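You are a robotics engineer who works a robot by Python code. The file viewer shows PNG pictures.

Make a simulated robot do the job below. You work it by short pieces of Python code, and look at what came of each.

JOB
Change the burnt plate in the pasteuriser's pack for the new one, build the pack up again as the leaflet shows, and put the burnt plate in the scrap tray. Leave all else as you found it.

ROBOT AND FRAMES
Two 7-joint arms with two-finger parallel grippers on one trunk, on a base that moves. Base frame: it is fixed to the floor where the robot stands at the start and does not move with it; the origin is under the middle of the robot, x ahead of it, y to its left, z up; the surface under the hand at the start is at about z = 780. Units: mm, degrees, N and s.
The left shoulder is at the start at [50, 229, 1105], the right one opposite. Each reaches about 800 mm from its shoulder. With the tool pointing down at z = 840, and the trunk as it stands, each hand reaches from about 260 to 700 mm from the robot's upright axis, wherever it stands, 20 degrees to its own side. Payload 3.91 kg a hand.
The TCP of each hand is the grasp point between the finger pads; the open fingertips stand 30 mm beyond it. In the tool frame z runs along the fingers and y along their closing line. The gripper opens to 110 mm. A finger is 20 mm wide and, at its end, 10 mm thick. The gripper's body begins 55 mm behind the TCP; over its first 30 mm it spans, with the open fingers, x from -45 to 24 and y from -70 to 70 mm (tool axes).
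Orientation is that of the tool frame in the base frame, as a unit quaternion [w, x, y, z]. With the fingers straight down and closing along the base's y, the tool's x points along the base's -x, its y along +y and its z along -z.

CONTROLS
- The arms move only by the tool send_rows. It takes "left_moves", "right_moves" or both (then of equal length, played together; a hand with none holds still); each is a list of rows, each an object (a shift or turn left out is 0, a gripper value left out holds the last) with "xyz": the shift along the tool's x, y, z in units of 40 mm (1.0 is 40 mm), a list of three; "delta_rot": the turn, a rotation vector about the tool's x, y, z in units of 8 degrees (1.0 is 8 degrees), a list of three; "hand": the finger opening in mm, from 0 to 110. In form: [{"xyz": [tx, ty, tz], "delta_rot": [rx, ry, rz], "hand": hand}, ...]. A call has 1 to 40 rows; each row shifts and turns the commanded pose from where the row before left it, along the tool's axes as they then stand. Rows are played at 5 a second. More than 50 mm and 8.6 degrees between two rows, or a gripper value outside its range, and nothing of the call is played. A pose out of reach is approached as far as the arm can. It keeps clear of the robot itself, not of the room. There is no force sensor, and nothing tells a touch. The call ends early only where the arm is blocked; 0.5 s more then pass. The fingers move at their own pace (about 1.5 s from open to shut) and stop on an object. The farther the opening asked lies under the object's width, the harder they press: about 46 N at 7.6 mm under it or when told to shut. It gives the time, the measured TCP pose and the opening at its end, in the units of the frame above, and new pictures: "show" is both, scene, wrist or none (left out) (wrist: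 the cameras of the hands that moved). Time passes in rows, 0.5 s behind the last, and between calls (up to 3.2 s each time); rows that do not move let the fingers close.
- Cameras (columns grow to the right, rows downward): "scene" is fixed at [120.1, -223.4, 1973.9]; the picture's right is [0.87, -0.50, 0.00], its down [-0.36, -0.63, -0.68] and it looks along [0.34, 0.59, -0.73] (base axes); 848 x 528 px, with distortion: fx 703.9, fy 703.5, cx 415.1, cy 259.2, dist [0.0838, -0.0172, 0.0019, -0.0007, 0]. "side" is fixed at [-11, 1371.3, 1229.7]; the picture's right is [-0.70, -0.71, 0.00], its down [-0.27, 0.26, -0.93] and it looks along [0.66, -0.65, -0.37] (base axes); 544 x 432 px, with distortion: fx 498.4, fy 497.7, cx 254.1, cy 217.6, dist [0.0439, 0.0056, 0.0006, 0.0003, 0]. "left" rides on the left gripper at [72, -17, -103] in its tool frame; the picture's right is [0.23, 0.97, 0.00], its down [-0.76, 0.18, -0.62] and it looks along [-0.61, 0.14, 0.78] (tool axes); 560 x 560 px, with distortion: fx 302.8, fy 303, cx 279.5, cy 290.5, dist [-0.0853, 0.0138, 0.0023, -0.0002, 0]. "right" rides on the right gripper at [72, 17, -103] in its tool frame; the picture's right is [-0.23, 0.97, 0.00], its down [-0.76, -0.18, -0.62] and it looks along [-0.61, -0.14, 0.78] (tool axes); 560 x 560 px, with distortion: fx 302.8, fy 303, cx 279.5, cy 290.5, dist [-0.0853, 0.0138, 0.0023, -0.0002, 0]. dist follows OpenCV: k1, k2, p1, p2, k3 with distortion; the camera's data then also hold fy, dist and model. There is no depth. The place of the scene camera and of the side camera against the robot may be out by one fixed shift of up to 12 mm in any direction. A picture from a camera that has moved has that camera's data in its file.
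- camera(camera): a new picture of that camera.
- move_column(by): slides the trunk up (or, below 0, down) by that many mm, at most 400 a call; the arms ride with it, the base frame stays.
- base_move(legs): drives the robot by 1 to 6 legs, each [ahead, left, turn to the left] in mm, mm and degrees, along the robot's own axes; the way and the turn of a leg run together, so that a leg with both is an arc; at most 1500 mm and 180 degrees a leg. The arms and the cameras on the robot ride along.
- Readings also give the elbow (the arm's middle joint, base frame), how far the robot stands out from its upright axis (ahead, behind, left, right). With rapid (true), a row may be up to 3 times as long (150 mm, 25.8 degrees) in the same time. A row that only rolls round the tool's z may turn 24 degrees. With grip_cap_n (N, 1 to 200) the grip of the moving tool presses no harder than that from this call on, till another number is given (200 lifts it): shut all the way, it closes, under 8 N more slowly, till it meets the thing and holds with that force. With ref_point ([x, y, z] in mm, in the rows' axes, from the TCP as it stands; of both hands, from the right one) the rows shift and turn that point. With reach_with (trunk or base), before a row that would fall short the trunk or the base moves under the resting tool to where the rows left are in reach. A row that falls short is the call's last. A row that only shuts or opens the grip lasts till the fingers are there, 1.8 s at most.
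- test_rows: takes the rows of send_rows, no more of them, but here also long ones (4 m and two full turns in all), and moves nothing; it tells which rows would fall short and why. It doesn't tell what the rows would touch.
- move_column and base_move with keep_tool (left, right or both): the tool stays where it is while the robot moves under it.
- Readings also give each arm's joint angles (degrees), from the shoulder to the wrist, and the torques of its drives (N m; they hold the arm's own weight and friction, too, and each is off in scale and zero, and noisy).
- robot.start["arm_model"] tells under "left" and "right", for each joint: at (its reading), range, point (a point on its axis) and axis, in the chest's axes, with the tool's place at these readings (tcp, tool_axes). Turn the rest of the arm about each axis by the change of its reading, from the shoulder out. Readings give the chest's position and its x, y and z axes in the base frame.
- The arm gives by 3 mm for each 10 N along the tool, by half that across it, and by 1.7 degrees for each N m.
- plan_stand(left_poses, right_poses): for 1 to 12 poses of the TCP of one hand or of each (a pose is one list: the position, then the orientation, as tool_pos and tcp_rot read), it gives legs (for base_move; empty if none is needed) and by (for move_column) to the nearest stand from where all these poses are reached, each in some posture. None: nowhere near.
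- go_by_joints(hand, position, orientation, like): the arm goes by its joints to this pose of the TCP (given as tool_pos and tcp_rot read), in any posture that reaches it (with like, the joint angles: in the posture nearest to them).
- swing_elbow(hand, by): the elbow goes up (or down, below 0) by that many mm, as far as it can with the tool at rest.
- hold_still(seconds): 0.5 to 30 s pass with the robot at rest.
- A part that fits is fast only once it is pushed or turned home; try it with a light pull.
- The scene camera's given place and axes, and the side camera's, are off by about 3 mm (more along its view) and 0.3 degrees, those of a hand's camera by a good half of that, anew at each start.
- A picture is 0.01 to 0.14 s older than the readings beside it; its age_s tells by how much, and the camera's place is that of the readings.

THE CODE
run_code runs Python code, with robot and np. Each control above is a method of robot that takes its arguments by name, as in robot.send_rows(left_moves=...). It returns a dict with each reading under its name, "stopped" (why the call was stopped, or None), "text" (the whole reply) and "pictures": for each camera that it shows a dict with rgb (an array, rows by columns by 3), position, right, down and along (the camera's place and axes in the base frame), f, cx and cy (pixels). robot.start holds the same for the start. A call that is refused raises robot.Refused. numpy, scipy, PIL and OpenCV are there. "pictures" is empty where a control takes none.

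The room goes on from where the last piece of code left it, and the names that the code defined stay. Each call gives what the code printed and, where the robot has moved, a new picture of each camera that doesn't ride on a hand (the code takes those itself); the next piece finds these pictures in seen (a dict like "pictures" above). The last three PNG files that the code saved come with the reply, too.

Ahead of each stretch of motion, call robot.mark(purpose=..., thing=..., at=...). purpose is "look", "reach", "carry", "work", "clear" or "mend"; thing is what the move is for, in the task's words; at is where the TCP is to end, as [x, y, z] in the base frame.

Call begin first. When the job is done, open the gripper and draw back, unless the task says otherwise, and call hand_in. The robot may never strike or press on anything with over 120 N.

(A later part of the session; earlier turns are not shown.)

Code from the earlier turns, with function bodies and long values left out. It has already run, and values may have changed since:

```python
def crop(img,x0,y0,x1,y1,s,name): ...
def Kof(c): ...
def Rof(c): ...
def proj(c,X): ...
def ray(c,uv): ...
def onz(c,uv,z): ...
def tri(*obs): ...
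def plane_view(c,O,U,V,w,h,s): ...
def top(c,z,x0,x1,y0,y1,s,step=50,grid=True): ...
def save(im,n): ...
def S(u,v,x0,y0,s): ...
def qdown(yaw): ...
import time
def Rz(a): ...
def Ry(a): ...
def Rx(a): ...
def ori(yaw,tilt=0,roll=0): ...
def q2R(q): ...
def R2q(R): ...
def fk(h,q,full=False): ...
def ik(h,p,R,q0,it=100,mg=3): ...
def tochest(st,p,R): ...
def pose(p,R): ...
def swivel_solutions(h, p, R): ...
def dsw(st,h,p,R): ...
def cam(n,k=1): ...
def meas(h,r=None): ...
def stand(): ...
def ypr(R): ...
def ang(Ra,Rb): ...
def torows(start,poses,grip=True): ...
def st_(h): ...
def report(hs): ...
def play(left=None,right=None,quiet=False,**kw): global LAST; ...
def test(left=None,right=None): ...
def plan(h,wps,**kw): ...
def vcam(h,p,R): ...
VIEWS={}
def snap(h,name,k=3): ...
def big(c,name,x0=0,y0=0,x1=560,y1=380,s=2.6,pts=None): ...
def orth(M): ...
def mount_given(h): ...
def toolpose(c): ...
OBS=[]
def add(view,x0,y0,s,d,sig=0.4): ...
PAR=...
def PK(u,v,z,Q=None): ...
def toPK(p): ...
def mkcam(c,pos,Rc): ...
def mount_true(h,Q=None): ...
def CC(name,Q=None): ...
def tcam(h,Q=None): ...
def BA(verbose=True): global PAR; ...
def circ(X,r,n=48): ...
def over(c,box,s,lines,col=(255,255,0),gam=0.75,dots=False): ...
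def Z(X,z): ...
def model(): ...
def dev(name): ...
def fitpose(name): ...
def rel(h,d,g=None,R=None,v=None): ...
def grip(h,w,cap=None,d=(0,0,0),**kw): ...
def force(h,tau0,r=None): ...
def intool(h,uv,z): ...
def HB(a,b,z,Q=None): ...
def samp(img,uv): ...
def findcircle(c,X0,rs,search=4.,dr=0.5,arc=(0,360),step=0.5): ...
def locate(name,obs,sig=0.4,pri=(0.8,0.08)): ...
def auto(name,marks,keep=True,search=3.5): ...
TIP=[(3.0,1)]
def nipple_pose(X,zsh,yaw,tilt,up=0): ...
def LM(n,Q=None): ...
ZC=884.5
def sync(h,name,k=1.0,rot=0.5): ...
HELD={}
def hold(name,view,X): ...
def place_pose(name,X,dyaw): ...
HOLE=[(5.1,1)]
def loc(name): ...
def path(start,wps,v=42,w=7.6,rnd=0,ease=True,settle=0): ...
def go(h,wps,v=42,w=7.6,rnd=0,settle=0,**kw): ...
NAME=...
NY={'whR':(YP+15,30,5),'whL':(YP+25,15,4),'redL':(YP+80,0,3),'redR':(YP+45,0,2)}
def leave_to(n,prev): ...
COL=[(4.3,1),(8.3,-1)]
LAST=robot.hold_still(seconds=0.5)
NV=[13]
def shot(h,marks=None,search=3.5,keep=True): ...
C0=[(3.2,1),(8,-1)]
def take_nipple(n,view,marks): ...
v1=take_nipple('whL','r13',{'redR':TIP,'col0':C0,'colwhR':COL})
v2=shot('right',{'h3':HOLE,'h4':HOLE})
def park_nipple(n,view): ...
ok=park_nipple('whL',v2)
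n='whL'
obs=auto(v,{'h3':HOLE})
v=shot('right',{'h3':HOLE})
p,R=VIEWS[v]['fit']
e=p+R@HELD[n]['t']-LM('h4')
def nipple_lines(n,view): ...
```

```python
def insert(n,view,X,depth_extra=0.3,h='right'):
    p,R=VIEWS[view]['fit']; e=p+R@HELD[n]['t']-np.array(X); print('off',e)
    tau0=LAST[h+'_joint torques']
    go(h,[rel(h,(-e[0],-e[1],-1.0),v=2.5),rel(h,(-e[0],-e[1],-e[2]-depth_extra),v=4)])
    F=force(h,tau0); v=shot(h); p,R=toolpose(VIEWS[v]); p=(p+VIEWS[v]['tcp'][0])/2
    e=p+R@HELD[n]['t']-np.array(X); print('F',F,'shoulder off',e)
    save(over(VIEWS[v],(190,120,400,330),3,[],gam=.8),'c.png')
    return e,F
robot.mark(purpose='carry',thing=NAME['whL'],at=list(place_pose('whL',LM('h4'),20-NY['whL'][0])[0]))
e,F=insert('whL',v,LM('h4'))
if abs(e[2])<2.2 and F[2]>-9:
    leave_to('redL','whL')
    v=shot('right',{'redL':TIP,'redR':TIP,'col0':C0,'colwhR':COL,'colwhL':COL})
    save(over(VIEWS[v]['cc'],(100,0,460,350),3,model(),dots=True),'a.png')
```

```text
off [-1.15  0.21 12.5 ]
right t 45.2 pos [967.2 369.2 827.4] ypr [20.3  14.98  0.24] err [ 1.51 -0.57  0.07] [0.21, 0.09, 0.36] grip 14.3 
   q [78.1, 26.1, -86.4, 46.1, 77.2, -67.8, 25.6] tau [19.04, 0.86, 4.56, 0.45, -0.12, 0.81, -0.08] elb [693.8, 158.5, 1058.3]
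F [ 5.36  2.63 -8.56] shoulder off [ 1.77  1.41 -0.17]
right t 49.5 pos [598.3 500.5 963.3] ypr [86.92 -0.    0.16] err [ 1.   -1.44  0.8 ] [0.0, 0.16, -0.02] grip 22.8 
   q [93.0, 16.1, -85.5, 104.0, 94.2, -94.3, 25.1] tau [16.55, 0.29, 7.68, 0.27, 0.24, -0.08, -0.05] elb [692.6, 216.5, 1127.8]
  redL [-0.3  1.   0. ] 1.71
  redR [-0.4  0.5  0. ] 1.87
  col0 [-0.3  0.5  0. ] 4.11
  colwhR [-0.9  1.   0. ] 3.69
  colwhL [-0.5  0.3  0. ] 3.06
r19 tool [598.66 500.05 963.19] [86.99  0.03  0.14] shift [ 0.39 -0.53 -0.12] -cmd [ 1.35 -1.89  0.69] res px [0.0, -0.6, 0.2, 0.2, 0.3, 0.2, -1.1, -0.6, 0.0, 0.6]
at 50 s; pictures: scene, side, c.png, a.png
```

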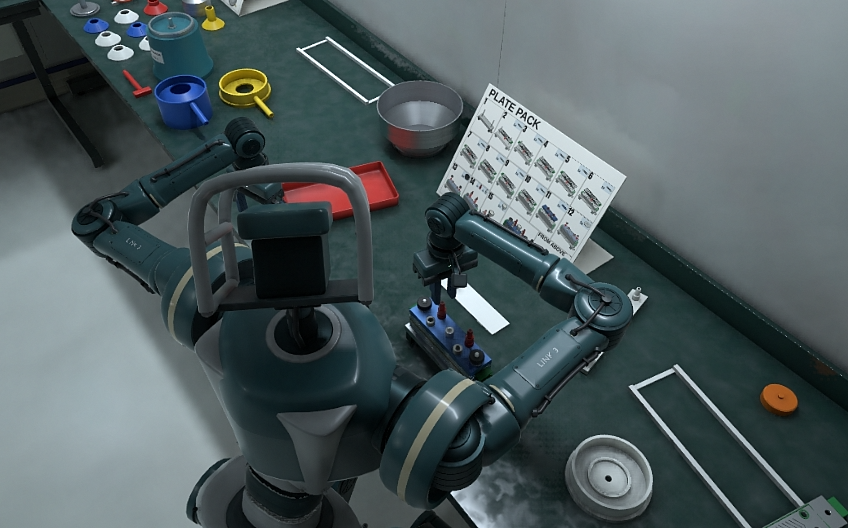

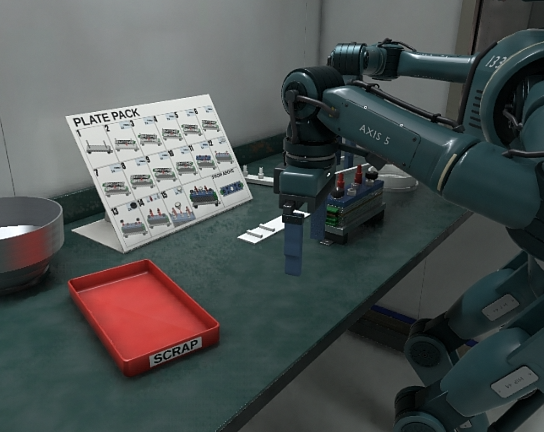

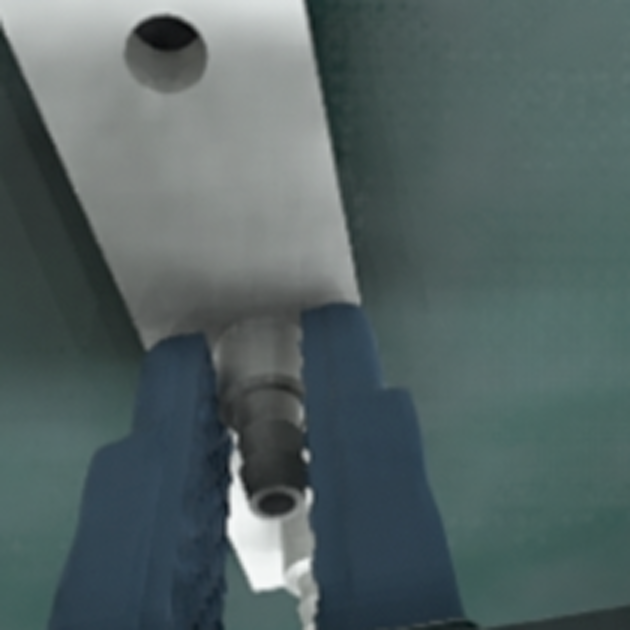

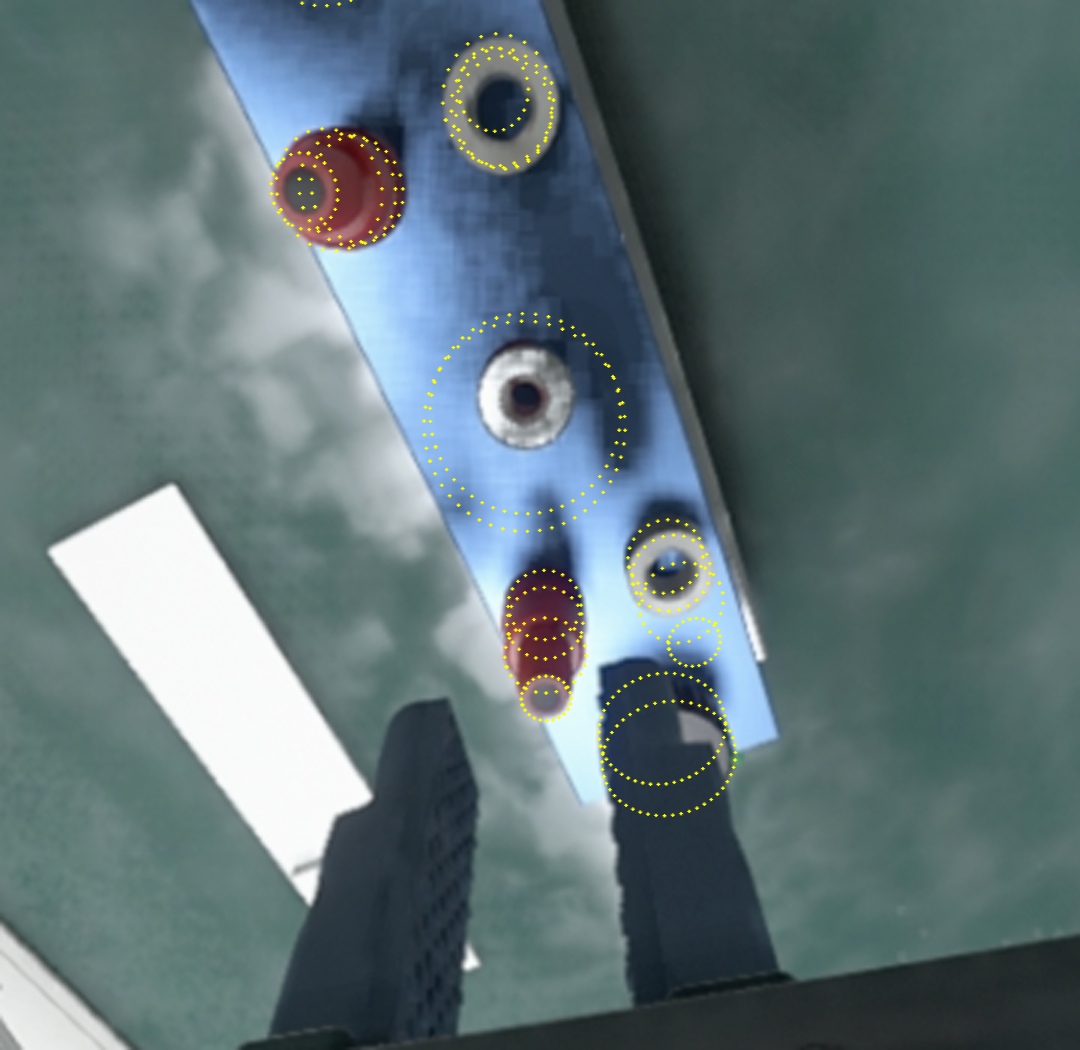

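```python
def take_nipple(n,view,marks):
    sync('right',view,0.85)
    yaw,tilt,hole=NY[n]; pg,Rg=nipple_pose(LM(n),ZC,yaw,tilt)
    go('right',[(pg+[0,0,34],Rg),(pg,Rg)],v=14,quiet=True)
    grip('right',0,200)
    v=shot('right',marks); hold(n,v,Z(LM(n),ZC)); print('target',pg,'got',VIEWS[v]['fit'][0])
    HELD[n]['R']=Rg; HELD[n]['view']=v
    assert 13<LAST['right_grip_width']<16.5
    ph,Rh=place_pose(n,LM('h%d'%hole),20-yaw)
    robot.mark(purpose='carry',thing=NAME[n],at=list(ph))
    go('right',[rel('right',(0,0,18),v=6),rel('right',(0,0,62),v=30),(ph+[-35,-5,100],Rh),(ph+[0,0,45],Rh),(ph+[0,0,16],Rh,None,14)],rnd=0.7,settle=1)
    return v
v1=take_nipple('redL',v,{'redR':TIP,'col0':C0,'colwhR':COL})
v2=shot('right',{'h2':HOLE,'h3':HOLE})
save(over(VIEWS[v1]['cc'],(150,0,460,350),2.5,model(),dots=True),'a.png')
save(over(VIEWS[v2]['cc'],(180,60,400,330),4.5,nipple_lines('redL',v2)+[circ(LM('h%d'%i),5.1,16) for i in range(1,6)],dots=True,gam=.7),'b.png')
```

```text
right t 51.5 pos [598.1 501.3 920.1] ypr [86.92  0.07  0.25] err [ 0.8  -0.64  2.6 ] [0.09, 0.24, -0.02] grip 14.5 
   q [88.6, 16.0, -89.0, 104.4, 89.0, -90.8, 25.4] tau [16.56, 0.38, 7.38, 0.57, 0.27, -0.01, -0.03] elb [691.8, 214.7, 1108.8]
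  redR [-0.2 -0.6  0. ] 1.81
  col0 [ 0.2 -0.2  0. ] 3.45
  colwhR [-0.7  0.   0. ] 3.74
r20 tool [596.86 501.11 918.62] [87.14 -0.02  0.05] shift [-0.55  0.08 -0.95] -cmd [-0.44 -0.83  1.12] res px [0.3, 0.8, 0.8, -0.3, -1.4, -0.6]
in tool [-0.86 -0.43 34.12]
target [597.3  501.94 917.5 ] got [596.86 501.11 918.62]
right t 55.6 pos [918.6 353.3 842.8] ypr [19.92 -0.    0.  ] err [-2.41  0.81 -1.83] [0.0, 0.0, -0.08] grip 14.5 
   q [80.4, 27.5, -86.7, 49.1, 84.4, -83.5, 25.7] tau [21.1, 0.2, 5.63, 1.11, 0.16, 0.1, -0.03] elb [693.4, 152.5, 1068.0]
  h2 [ 2.2 -0.7  0. ] 3.22
  h3 [ 2.2 -0.9  0. ] 0.74
r21 tool [917.57 351.93 843.14] [20.    0.05 -0.07] shift [-1.56 -0.29  0.04] -cmd [-3.44 -0.56 -1.49] res px [-0.2, -0.2, 0.2, 0.1]
at 56 s; pictures: scene, side, a.png, b.png
```

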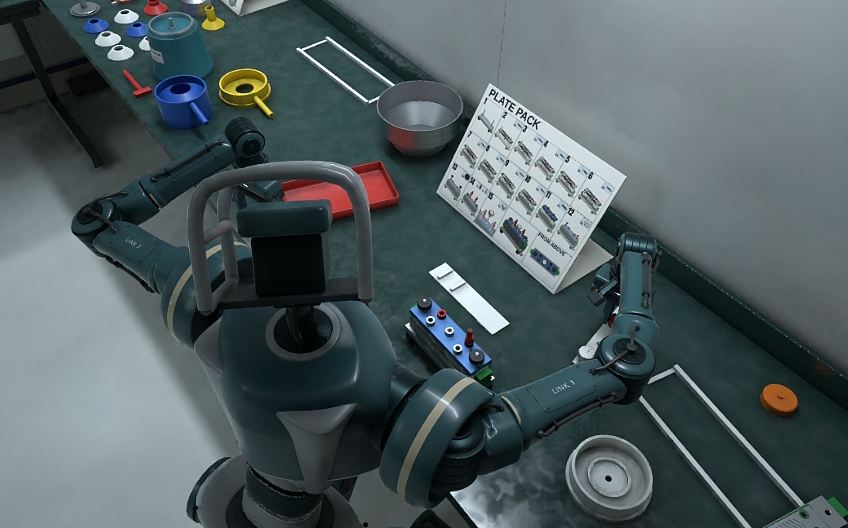

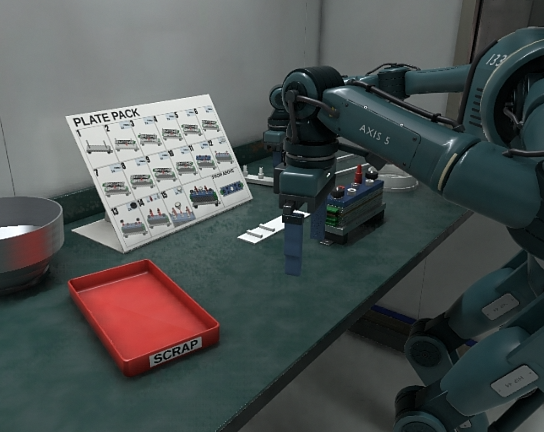

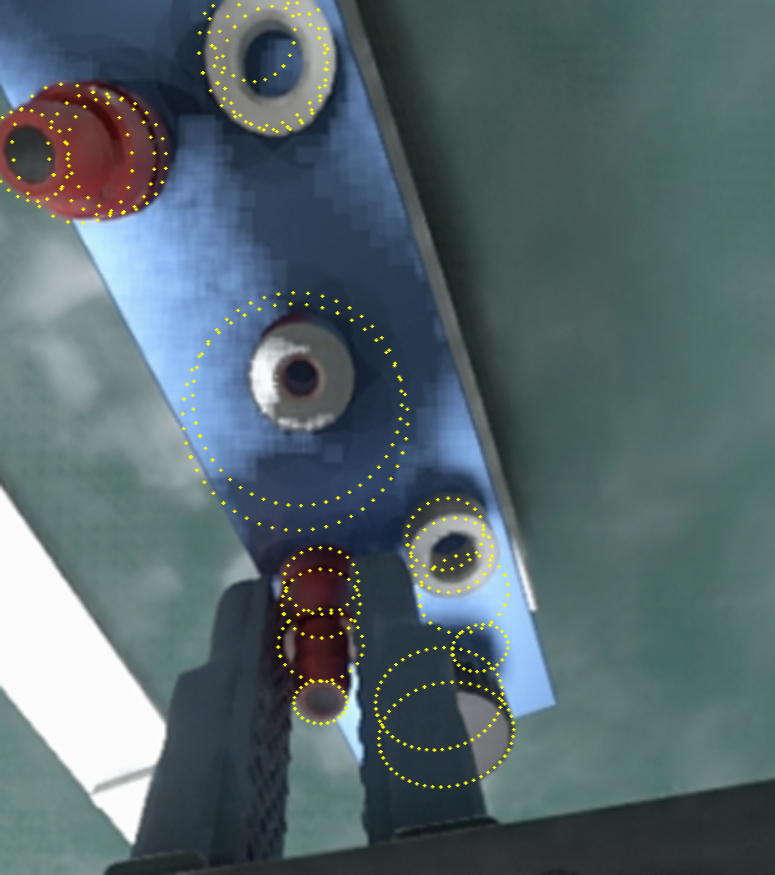

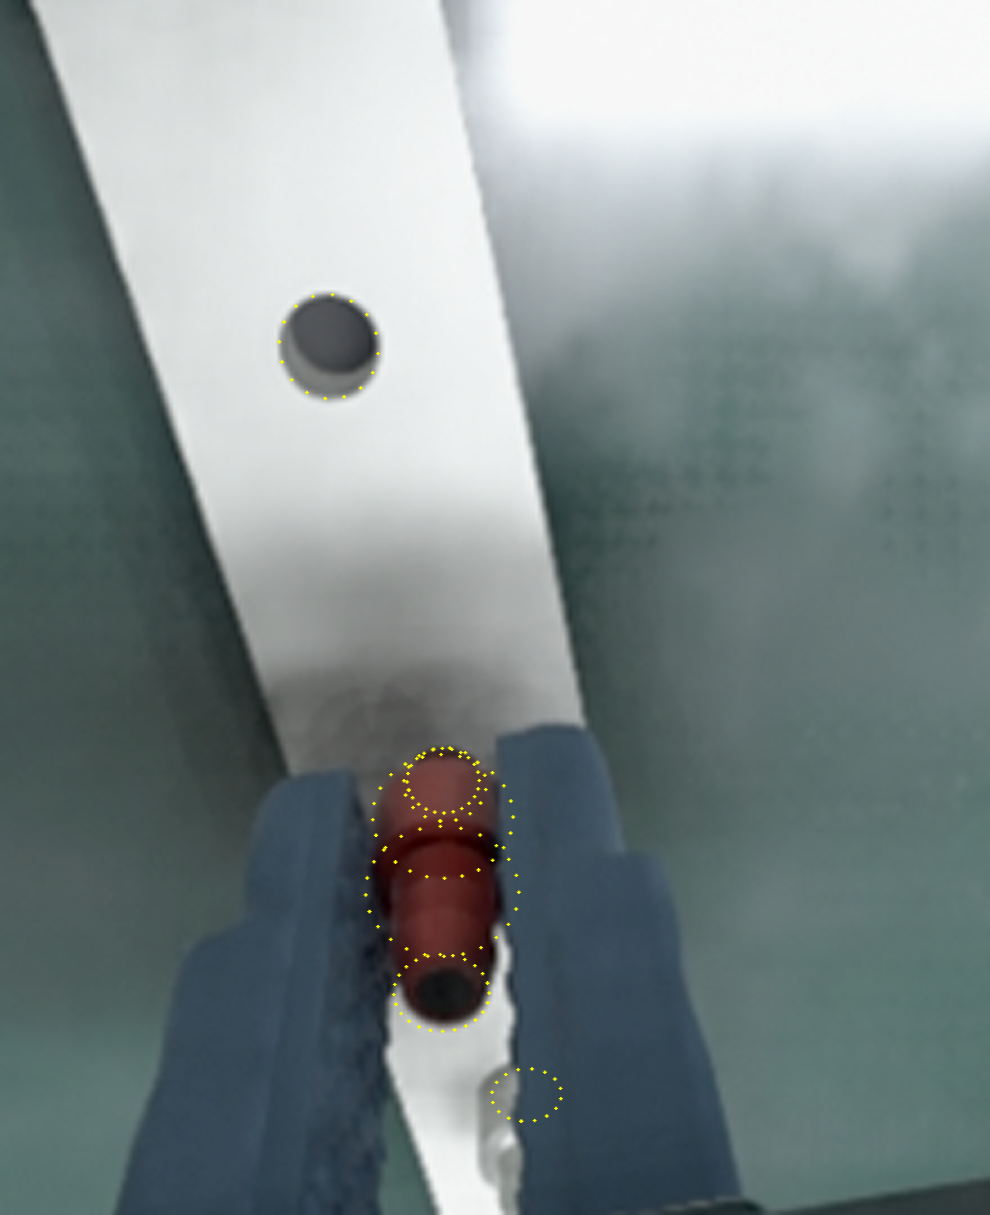

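```python
OBS[:]=[o for o in OBS if not(o[0]==v2 and o[1]=='h3')]
loc(v2)
HELD['redL']['t'][1]=-0.1
def insert(n,view,X,depth_extra=0.3,h='right',k=0.9):
    p,R=VIEWS[view]['fit']; e=p+R@HELD[n]['t']-np.array(X); print('off',e)
    tau0=LAST[h+'_joint torques']
    go(h,[rel(h,(-k*e[0],-k*e[1],-max(0.5,e[2]-12)),v=3),rel(h,(-k*e[0],-k*e[1],-e[2]-depth_extra),v=3.5)])
    F=force(h,tau0); v=shot(h); p,R=toolpose(VIEWS[v]); p=(p+VIEWS[v]['tcp'][0])/2
    e=p+R@HELD[n]['t']-np.array(X); print('F',F,'shoulder off',e)
    save(over(VIEWS[v],(190,120,400,330),3,[],gam=.8),'c.png')
    return e,F
e,F=insert('redL',v2,LM('h3'),0)
if abs(e[2])<2.2 and F[2]>-9:
    leave_to('redR','redL')
    v=shot('right',{'redR':TIP,'col0':C0,'colwhR':COL,'colwhL':COL,'colredL':COL})
    save(over(VIEWS[v]['cc'],(100,0,560,350),3,model(),dots=True),'a.png')
```

```text
r21 tool [917.61 351.83 842.9 ] [19.98  0.05 -0.07] shift [-1.52 -0.39 -0.2 ] -cmd [-3.4  -0.66 -1.73] res px [-0.0, -0.1]
off [-3.47 -0.38 14.27]
right t 57.1 pos [923.5 352.7 835.7] ypr [19.92  0.11 -0.02] err [-0.63 -0.13  5.34] [0.02, -0.11, -0.08] grip 14.5 
   q [79.7, 25.9, -86.4, 45.5, 84.1, -82.8, 23.8] tau [14.39, -0.46, 4.13, 0.69, 0.09, 0.93, -0.12] elb [695.8, 160.4, 1065.6]
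F [  3.61   2.67 -13.41] shoulder off [2.16 0.02 7.07]
at 57 s; pictures: scene, side, c.png
```

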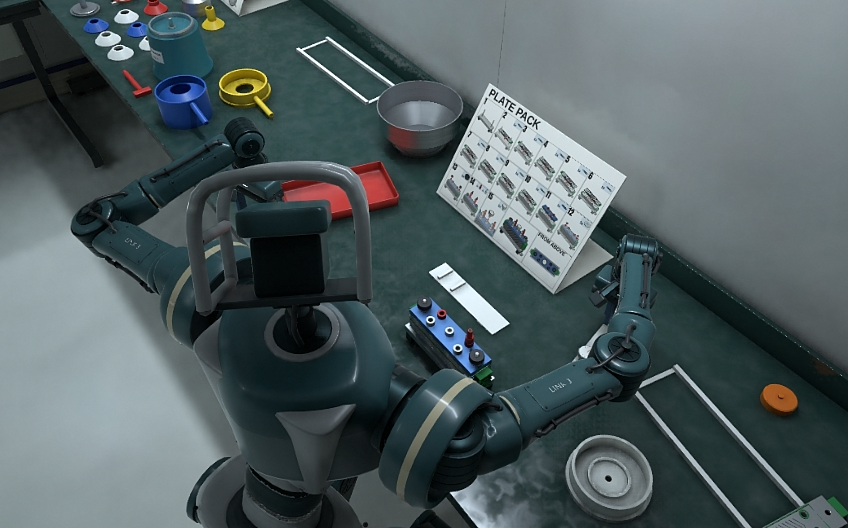

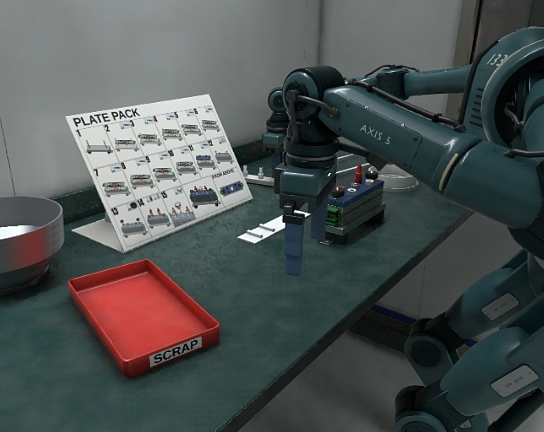

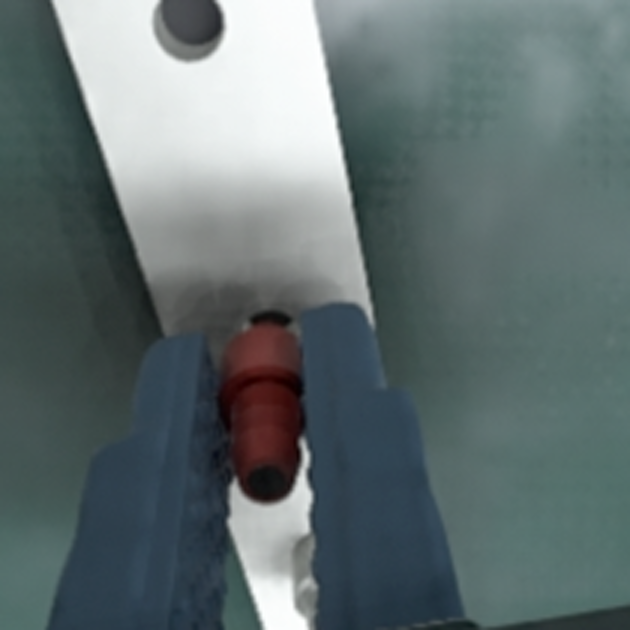

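```python
n='redL'; v='r%d'%NV[0]
obs=auto(v,{'h2':HOLE}); p,R=locate(v,obs); e=p+R@HELD[n]['t']-LM('h3'); print('off',e)
print(LAST['chest position'],LAST['chest axes'],LAST['trunk travel left (down, up)'])
save(over(VIEWS[v]['cc'],(230,110,340,310),6,nipple_lines(n,v)+[circ(LM('h3'),5.1,24),circ(LM('h2'),5.1,24)],dots=True,gam=.6),'a.png')
for k in ['r17','r18','r21','r22']:
    if k=='r18': locate(k,auto(k,{'h3':HOLE}))
    print(k,'cmd',VIEWS[k]['cmd'][0],'fit',VIEWS[k]['fit'][0],'read',VIEWS[k]['tcp'][0],'cam',toolpose(VIEWS[k])[0])
```

```text
h2 [0.2 0.  0. ] 3.27
r22 tool [922.79 351.72 835.65] [19.9   0.06 -0.04] shift [-0.44 -0.48 -0.05] -cmd [-1.34 -1.11  5.29] res px [-0.0, -0.0]
off [ 1.71 -0.46  7.03]
[248.2, 341.4, 1115.7] [[0.9139, 0.4058, 0.0012], [-0.4058, 0.9139, -0.0004], [-0.0013, -0.0002, 1.0]] [-331.0, 172.0]
r17 cmd [964.54 369.98 840.14] fit [963.78 368.1  840.94] read [964.3 368.6 841.3] cam [964.15 368.87 840.98]
  h3 [2.1 0.7 0. ] 2.71
r18 tool [964.96 368.56 827.66] [20.16 14.94  0.26] shift [-1.79 -0.65 -0.62] -cmd [-0.73 -1.21  0.32] res px [-0.0, -0.1]
r18 cmd [965.69 369.77 827.33] fit [964.96 368.56 827.66] read [967.2 369.2 827.4] cam [966.3  369.22 829.15]
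r21 cmd [921.01 352.49 844.63] fit [917.61 351.83 842.9 ] read [918.6 353.3 842.8] cam [919.65 351.14 843.39]
r22 cmd [924.13 352.83 830.36] fit [922.79 351.72 835.65] read [923.5 352.7 835.7] cam [922.96 351.7  835.7 ]
at 57 s; pictures: a.png
```

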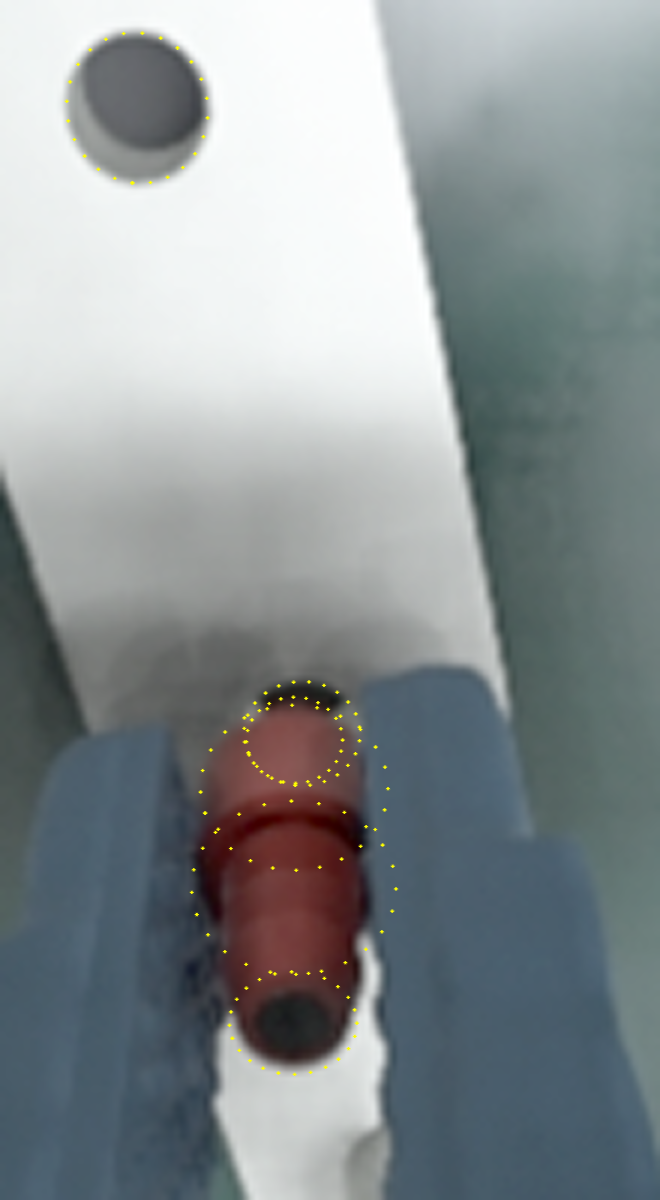

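```python
robot.mark(purpose='mend',thing=NAME[n],at=list(p-e))
go('right',[rel('right',(0,0,5),v=5),rel('right',(-1.9,0.6,5),v=1.5),rel('right',(-1.8,0.5,-1.7),v=3)])
v=shot('right',{'h2':HOLE}); p,R=VIEWS[v]['fit']; e=p+R@HELD[n]['t']-LM('h3'); F=force('right',[21.1,0.2,5.63,1.11,0.16,0.1,-0.03]); print('off',e,F)
save(over(VIEWS[v],(190,120,400,330),3,[],gam=.8),'c.png')
if abs(e[2])<2.2 and F[2]>-9:
    leave_to('redR','redL')
    v=shot('right',{'redR':TIP,'col0':C0,'colwhR':COL,'colwhL':COL,'colredL':COL})
    save(over(VIEWS[v]['cc'],(100,0,560,350),3,model(),dots=True),'a.png')
```

```text
right t 58.6 pos [920.8 352.2 829.7] ypr [20.04  0.02  0.11] err [-1.53 -1.13  1.04] [0.11, 0.02, 0.04] grip 14.5 
   q [80.2, 26.4, -88.9, 46.8, 85.9, -81.6, 24.6] tau [20.36, 0.37, 5.27, 0.63, 0.11, -0.06, -0.1] elb [694.4, 159.1, 1066.0]
  h2 [1.  0.5 0. ] 3.29
r23 tool [920.25 352.49 829.73] [19.91  0.1   0.06] shift [-0.73 -0.11 -0.13] -cmd [-2.08 -0.84  1.07] res px [-0.0, -0.1]
off [-0.83  0.37  1.11] [ 0.34 -0.43 -1.38]
right t 62.2 pos [605.3 417.6 963.1] ypr [51.7   0.05  0.1 ] err [-2.13 -1.04  0.6 ] [0.1, 0.05, -0.24] grip 22.7 
   q [92.7, 31.2, -82.9, 118.7, 96.1, -96.2, 60.3] tau [14.16, 0.58, 7.41, -0.72, 0.16, 0.0, -0.07] elb [700.0, 136.1, 1120.5]
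  redR [ 0.5 -1.   0. ] 1.46
  col0 [ 0.6 -1.3  0. ] 3.35
  colwhR [ 0.1 -1.5  0. ] 3.08
  colwhL [ 0.4 -0.9  0. ] 4.13
  colredL [ 0.7 -1.1  0. ] 3.75
r24 tool [605.44 418.53 963.31] [51.77  0.09  0.  ] shift [-0.1   1.11 -0.09] -cmd [-2.   -0.11  0.81] res px [-0.3, -0.2, 0.4, -0.0, 0.0, 0.7, -0.2, -0.1, 0.3, -0.2]
at 62 s; pictures: scene, side, c.png, a.png
```

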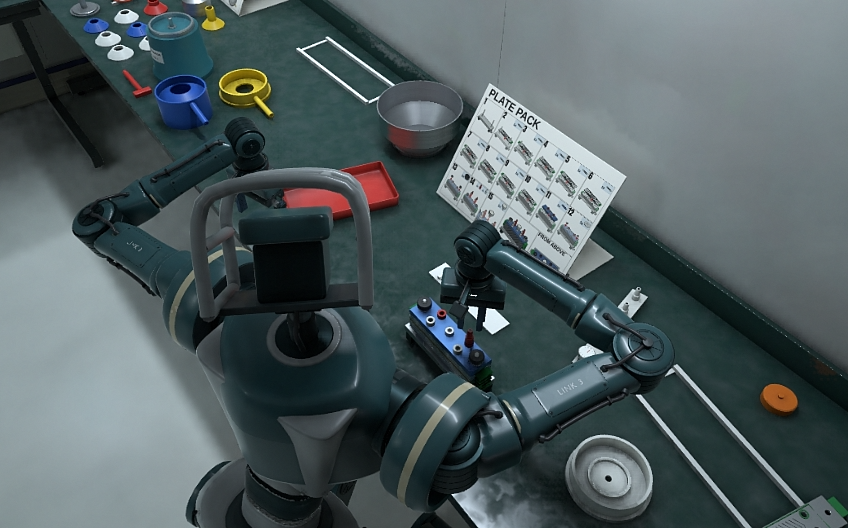

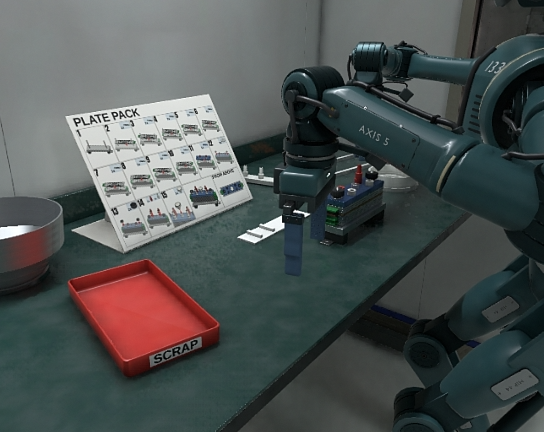

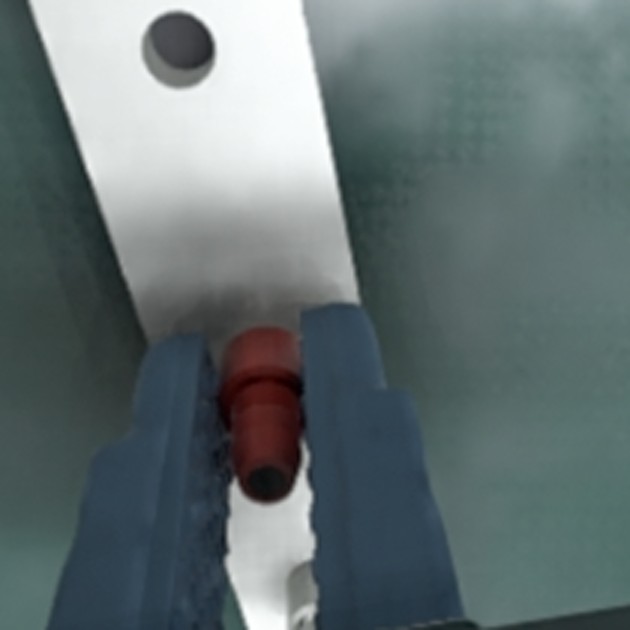

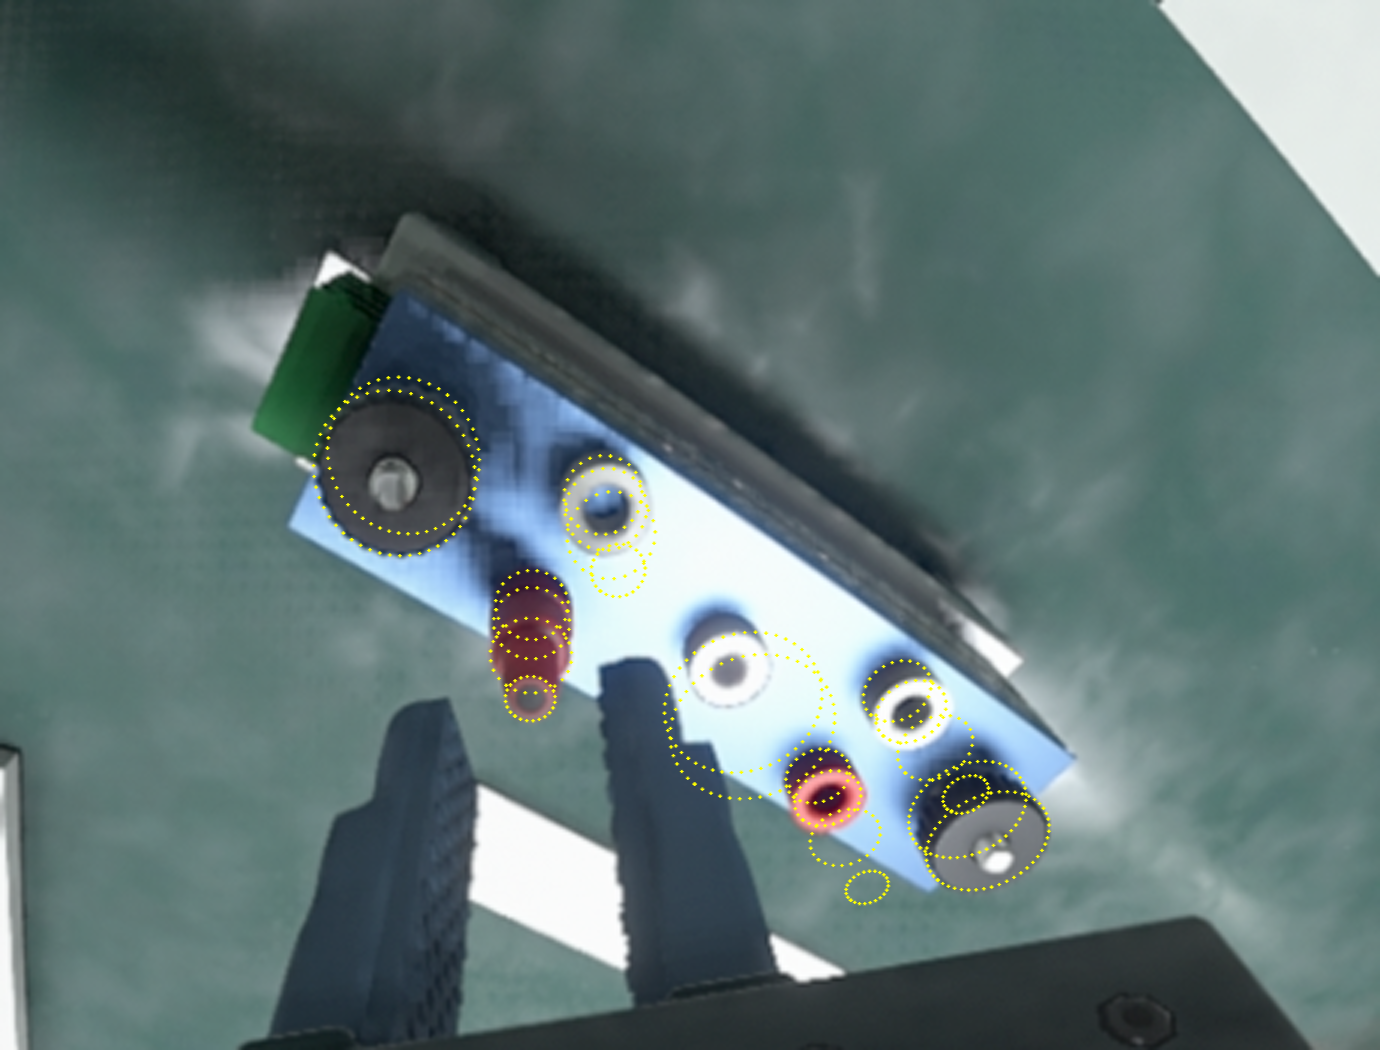

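```python
add(v,100,0,3,dict(cFR=(288,526),cNL=(1078,756),cFL=(929,891),studL=(997,860),studR=(393,486)),0.5)
MG={h:mount_given(h) for h in('left','right')}; print(MG['right'][0],MG['right'][2],MG['right'][3])
t0=time.time(); BA(); print(time.time()-t0)
loc(v)
def take_nipple(n,view,marks,up=30):
    sync('right',view,0.85)
    yaw,tilt,hole=NY[n]; pg,Rg=nipple_pose(LM(n),ZC,yaw,tilt)
    go('right',[(pg+[0,0,34],Rg),(pg,Rg)],v=14,quiet=True)
    grip('right',0,200)
    v=shot('right',marks); hold(n,v,Z(LM(n),ZC)); print('target',pg,'got',VIEWS[v]['fit'][0])
    HELD[n]['R']=Rg; HELD[n]['view']=v
    assert 13<LAST['right_grip_width']<16.5
    ph,Rh=place_pose(n,LM('h%d'%hole),20-yaw)
    robot.mark(purpose='carry',thing=NAME[n],at=list(ph))
    go('right',[rel('right',(0,0,18),v=6),rel('right',(0,0,55),v=30),(ph+[-35,-5,100],Rh),(ph+[0,0,55],Rh),(ph+[0,0,up],Rh,None,20)],rnd=0.7)
    return v
v1=take_nipple('redR',v,{'col0':C0,'colwhR':COL,'colwhL':COL,'colredL':COL})
v2=shot('right',{'h2':HOLE})
save(over(VIEWS[v2]['cc'],(180,30,400,330),4,nipple_lines('redR',v2)+[circ(LM('h%d'%i),5.1,16) for i in range(1,6)],dots=True,gam=.7),'b.png')
```

```text
[  73.38   16.76 -103.4 ] [0.89 1.   0.97] 27
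px [588.23] +- [0.33]
py [458.68] +- [0.32]
pyaw [6.92] +- [0.08]
su [80.4] +- [0.22]
sz [898.] +- [0.67]
nu [42.1] +- [0.11]
nv [14.08] +- [0.05]
nz [918.41] +- [0.63]
dz [911.23] +- [0.72]
cu [95.21] +- [0.24]
cv [25.92] +- [0.1]
cz [874.41] +- [0.67]
hx [824.49] +- [0.48]
hy [316.6] +- [0.3]
hyaw [20.06] +- [0.09]
hp [52.23] +- [0.17]
hz [794.62] +- [0.82]
fin [ 9.6   1.03 30.04] +- [0.12 0.2  0.58]
right [ 0.26  0.97  0.3  -0.03 -0.15  0.11] +- [0.34 0.22 0.62 0.06 0.07 0.07]
left [ 1.21  0.43 -0.9  -0.05 -0.02  0.13] +- [0.58 0.59 0.74 0.18 0.19 0.16]
scene [-3.44 -1.16  1.82  0.15 -0.03  0.03] +- [2.61 3.28 3.2  0.14 0.11 0.09]
side [-4.1  -0.4   4.32 -0.03 -0.1   0.  ] +- [3.18 4.6  3.24 0.18 0.16 0.14]
LsNL [677.9  687.13 782.27] +- [0.68 0.94 1.39]
LsFL [727.09 692.75 783.26] +- [0.89 0.98 1.66]
LsNR [703.83 467.68 782.99] +- [0.57 0.42 1.18]
LsFR [752.62 473.4  784.34] +- [0.69 0.43 1.21]
Vr0 [ 0.76  0.88  0.57 -0.01 -0.04 -0.01] +- 
Vr1 [ 0.03  0.11  0.91 -0.02 -0.05 -0.03] +- 
Vr2 [-0.12 -0.71 -0.04 -0.    0.01  0.02] +- 
he [22.32] +- [0.24]
hw [18.22] +- [0.09]
tz [782.55] +- [0.92]
Vr6 [-0.37  0.54 -0.16  0.01  0.01 -0.02] +- 
colz [884.9] +- [0.67]
Vr7 [-0.72 -0.27  0.18  0.    0.02 -0.01] +- 
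Vr5 [ 1.06 -0.81  0.87  0.03 -0.01 -0.03] +- 
Vr8 [-0.08 -0.07  0.2   0.05  0.   -0.05] +- 
Vr9 [-1.11 -0.91  1.13  0.06  0.   -0.02] +- 
Vr10 [ 0.66 -0.1  -0.46 -0.01  0.01  0.02] +- 
Vr20 [ 0.04  0.29 -0.16 -0.06  0.01  0.1 ] +- 
Vr11 [-1.28  1.43 -0.91  0.01  0.   -0.01] +- 
Vr15 [ 0.76 -0.04  0.04 -0.   -0.   -0.01] +- 
Vr19 [ 0.34 -0.64  0.35 -0.01 -0.    0.02] +- 
Vr23 [-0.42 -0.65 -0.04 -0.    0.    0.  ] +- 
Vr16 [ 0.41  0.97  0.21  0.01 -0.   -0.01] +- 
Vr18 [-1.13 -0.76 -0.47 -0.    0.    0.  ] +- 
Vr24 [-0.48  0.86  0.35  0.02 -0.    0.  ] +- 
Vr14 [-0.4   0.22 -1.42 -0.02  0.01  0.02] +- 
Vr17 [ 0.25 -0.85  0.1  -0.01 -0.    0.01] +- 
Vr22 [ 0.33 -0.16  0.07 -0.   -0.    0.  ] +- 
Vr12 [ 1.55  0.22 -0.64 -0.01 -0.    0.03] +- 
Vr13 [ 1.63  0.25 -0.61 -0.01 -0.01  0.03] +- 
Vr21 [-1.53  0.47 -0.25  0.    0.01 -0.01] +- 
cost 95.70962644364772 491
[('r14', 'col0', [-0.9, -0.5]), ('r19', 'colwhR', [-0.9, -0.7]), ('r20', 'col0', [0.9, -0.2]), ('r20', 'colwhR', [-1.1, -0.7]), ('r24', 'studR', [-0.8, 0.1]), ('r5', 'col0', [-0.4, 1.2]), ('r6', 'h1', [-0.4, 0.8]), ('scene', 'cNR', [-0.5, -0.7]), ('side', 'cFL', [-0.1, -0.8]), ('right', 'fin', [0.7, 0.6]), ('right', 'fin', [-1.0, 0.1]), ('left', 'fin', [-0.4, 0.9]), ('left', 'fin', [0.6, -0.8])]
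32.69208359718323
r24 tool [605.37 418.39 963.85] [51.73  0.09  0.03] shift [-0.2   0.81  0.56] -cmd [-2.06 -0.25  1.35] res px [-0.0, -0.4, 0.5, -0.1, 0.3, 0.5, 0.0, -0.2, 0.3, -0.2, 0.0, 0.0, -0.4, 0.6, -0.2, 0.3, 0.2, -0.3, -0.8, 0.1]
right t 64.3 pos [607.7 419.9 917.5] ypr [52.21  0.2   0.16] err [0.42 1.32 0.  ] [0.26, -0.0, 0.27] grip 14.4 
   q [88.9, 31.5, -87.7, 118.9, 90.0, -91.8, 59.1] tau [14.62, 0.56, 6.16, 0.86, 0.15, -0.22, -0.05] elb [697.6, 134.0, 1095.8]
  col0 [-0.4 -0.5  0. ] 2.86
  colwhR [-0.4 -0.5  0. ] 3.45
  colwhL [-0.7 -0.6  0. ] 4.24
  colredL [-0.8 -0.6  0. ] 4.0
r25 tool [607.86 420.24 916.81] [52.25  0.07 -0.01] shift [ 0.3   0.34 -0.23] -cmd [ 0.58  1.66 -0.69] res px [0.2, -0.2, 0.2, -0.1, -0.2, 0.2, -0.3, 0.2]
in tool [ 1.71 -0.55 32.31]
target [607.28 418.58 917.5 ] got [607.86 420.24 916.81]
right t 67.7 pos [875.8 333.3 855.3] ypr [19.92 -0.11  0.02] err [ 0.83 -2.32 -1.63] [-0.02, 0.11, -0.08] grip 14.4 
   q [82.6, 37.8, -88.5, 69.8, 85.7, -85.3, 36.1] tau [19.52, 0.83, 6.87, 1.03, 0.09, 0.06, -0.09] elb [693.8, 97.2, 1072.9]
  h2 [ 0.5 -0.2  0. ] 2.07
r26 tool [875.66 334.35 855.65] [20.02 -0.15  0.01] shift [-0.2   0.61 -0.06] -cmd [ 0.69 -1.26 -1.28] res px [0.1, -0.0]
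at 68 s; pictures: scene, side, b.png
```

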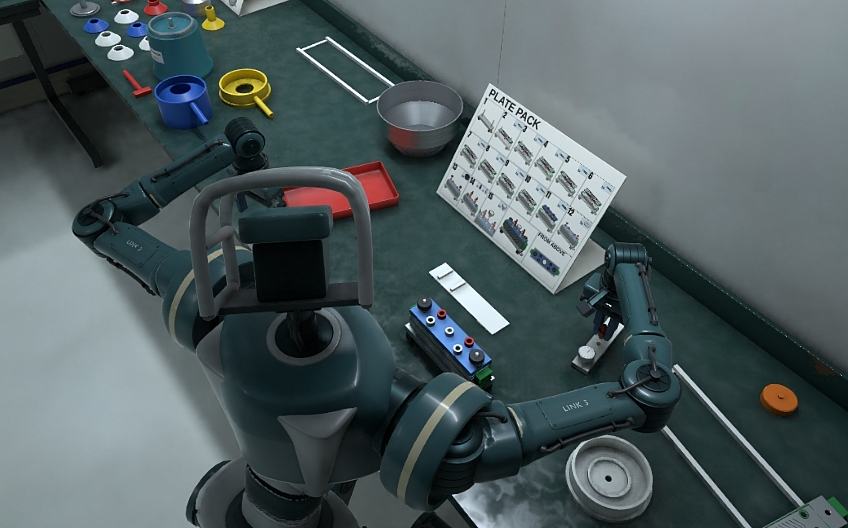

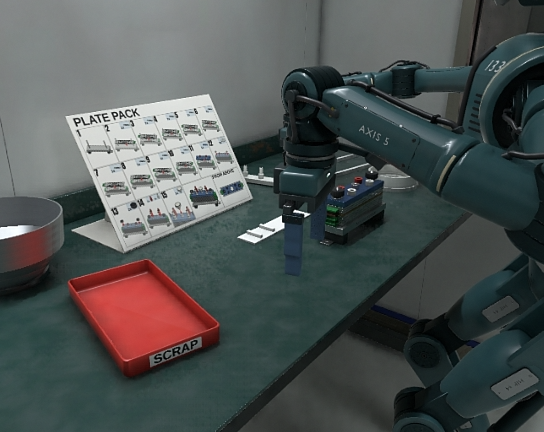

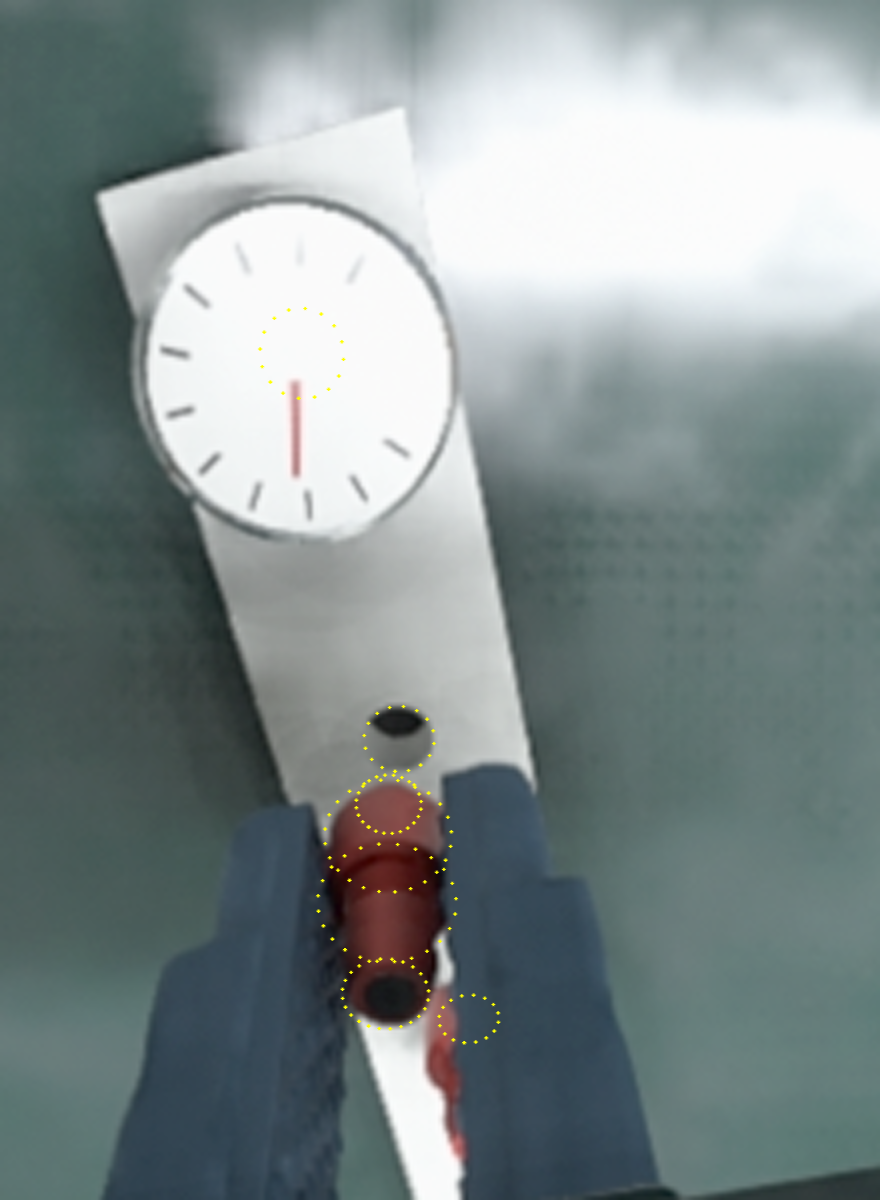

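```python
add(v2,180,30,4,dict(barNR=(96,193),barNL=(403,106))); loc(v2)
DF=[(15.3,-1)]
X,s=findcircle(VIEWS[v2]['cc'],Z(LM('h1'),PAR['hz'][0]+26.4),DF); print(X,s,X-LM('h1')); PAR['LdialP']=X
n='redR'; HELD[n]['t'][1]=-0.3
sync('right',v2,0.7)
ph,Rh=place_pose(n,LM('h2'),20-NY[n][0])
go('right',[(ph+[0,0,12],Rh)],v=7)
v=shot('right',{'dialP':DF},keep=False)
e,F=insert(n,v,LM('h2'),0,k=0.8)
```

```text
r26 tool [875.49 334.51 855.93] [20.   -0.15  0.01] shift [-0.37  0.77  0.22] -cmd [ 0.52 -1.1  -1.  ] res px [-0.2, 0.0, -0.0, 0.2, 0.3, -0.2]
[822.79 318.   821.02] 2.0421478748321533 [-1.7  1.4 26.4]
right t 68.7 pos [874.8 335.7 837.7] ypr [19.92 -0.11  0.02] err [-0.26  0.32 -1.23] [-0.02, 0.11, -0.08] grip 14.4 
   q [80.8, 37.2, -88.7, 68.9, 84.7, -83.5, 35.9] tau [19.54, 0.92, 7.08, 1.38, 0.08, 0.0, -0.03] elb [689.7, 99.3, 1064.5]
  dialP [0.4 0.  0. ] 2.27
r27 tool [875.01 335.11 837.53] [19.9  -0.11 -0.04] shift [-0.11 -0.29 -0.  ] -cmd [-0.05 -0.28 -1.4 ] res px [-0.0, -0.0]
off [-0.1  -0.32 10.61]
right t 69.8 pos [876.6 335.8 834.3] ypr [19.92 -0.    0.  ] err [1.46 0.16 5.98] [-0.0, -0.0, -0.08] grip 14.4 
   q [80.3, 36.8, -88.5, 68.2, 84.5, -83.2, 35.6] tau [12.66, 0.13, 4.38, 0.2, 0.04, 0.88, -0.09] elb [691.7, 102.4, 1060.3]
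F [  4.64   3.26 -15.42] shoulder off [1.14 0.73 6.96]
at 70 s; pictures: scene, side, c.png
```

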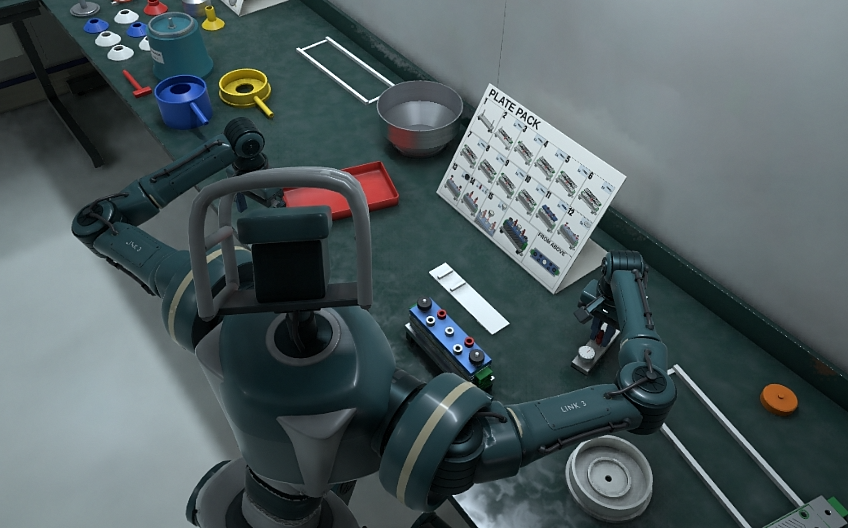

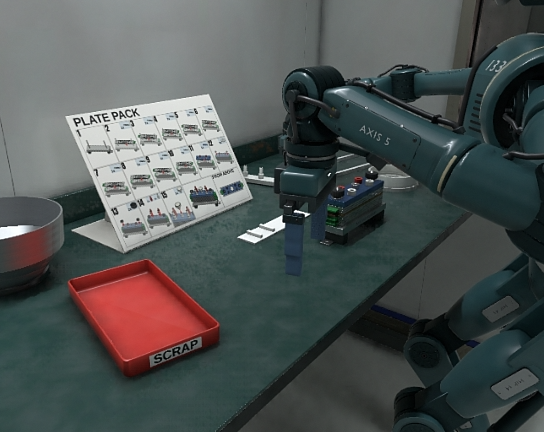

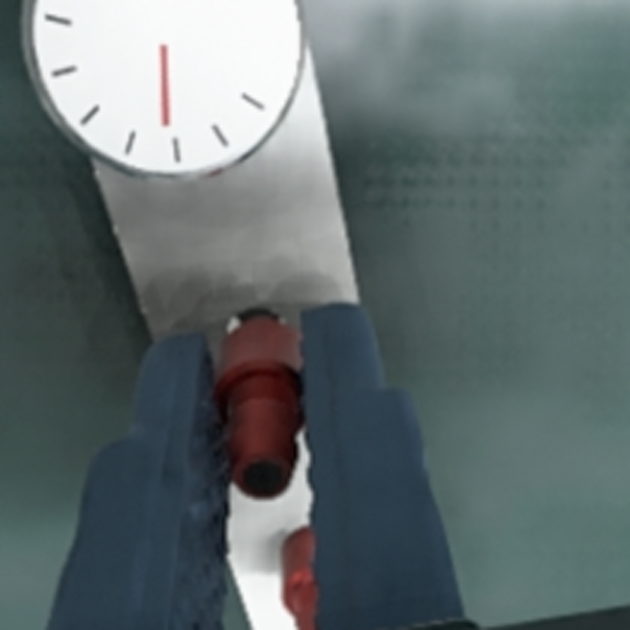

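```python
v='r%d'%NV[0]
p,R=locate(v,auto(v,{'dialP':DF},keep=False)); e=p+R@HELD[n]['t']-LM('h2'); print('off',e)
a=over(VIEWS[v]['cc'],(250,210,310,295),12,nipple_lines(n,v)+[circ(LM('h2'),5.1,24)],dots=True,gam=.55)
b=over(VIEWS[v]['cc'],(250,210,310,295),12,[],gam=.55)
save(np.hstack([a,b]),'a.png')
save(np.hstack([over(VIEWS[k],(250,210,310,295),8,[],gam=.55) for k in('r25','r26','r27')]),'b.png')
```

```text
dialP [0.2 0.4 0. ] 2.55
r28 tool [875.55 336.15 833.78] [19.96 -0.03 -0.09] shift [-0.64 -0.01 -0.12] -cmd [0.41 0.51 5.45] res px [0.0, -0.0]
off [0.49 0.71 6.85]
at 70 s; pictures: a.png, b.png
```

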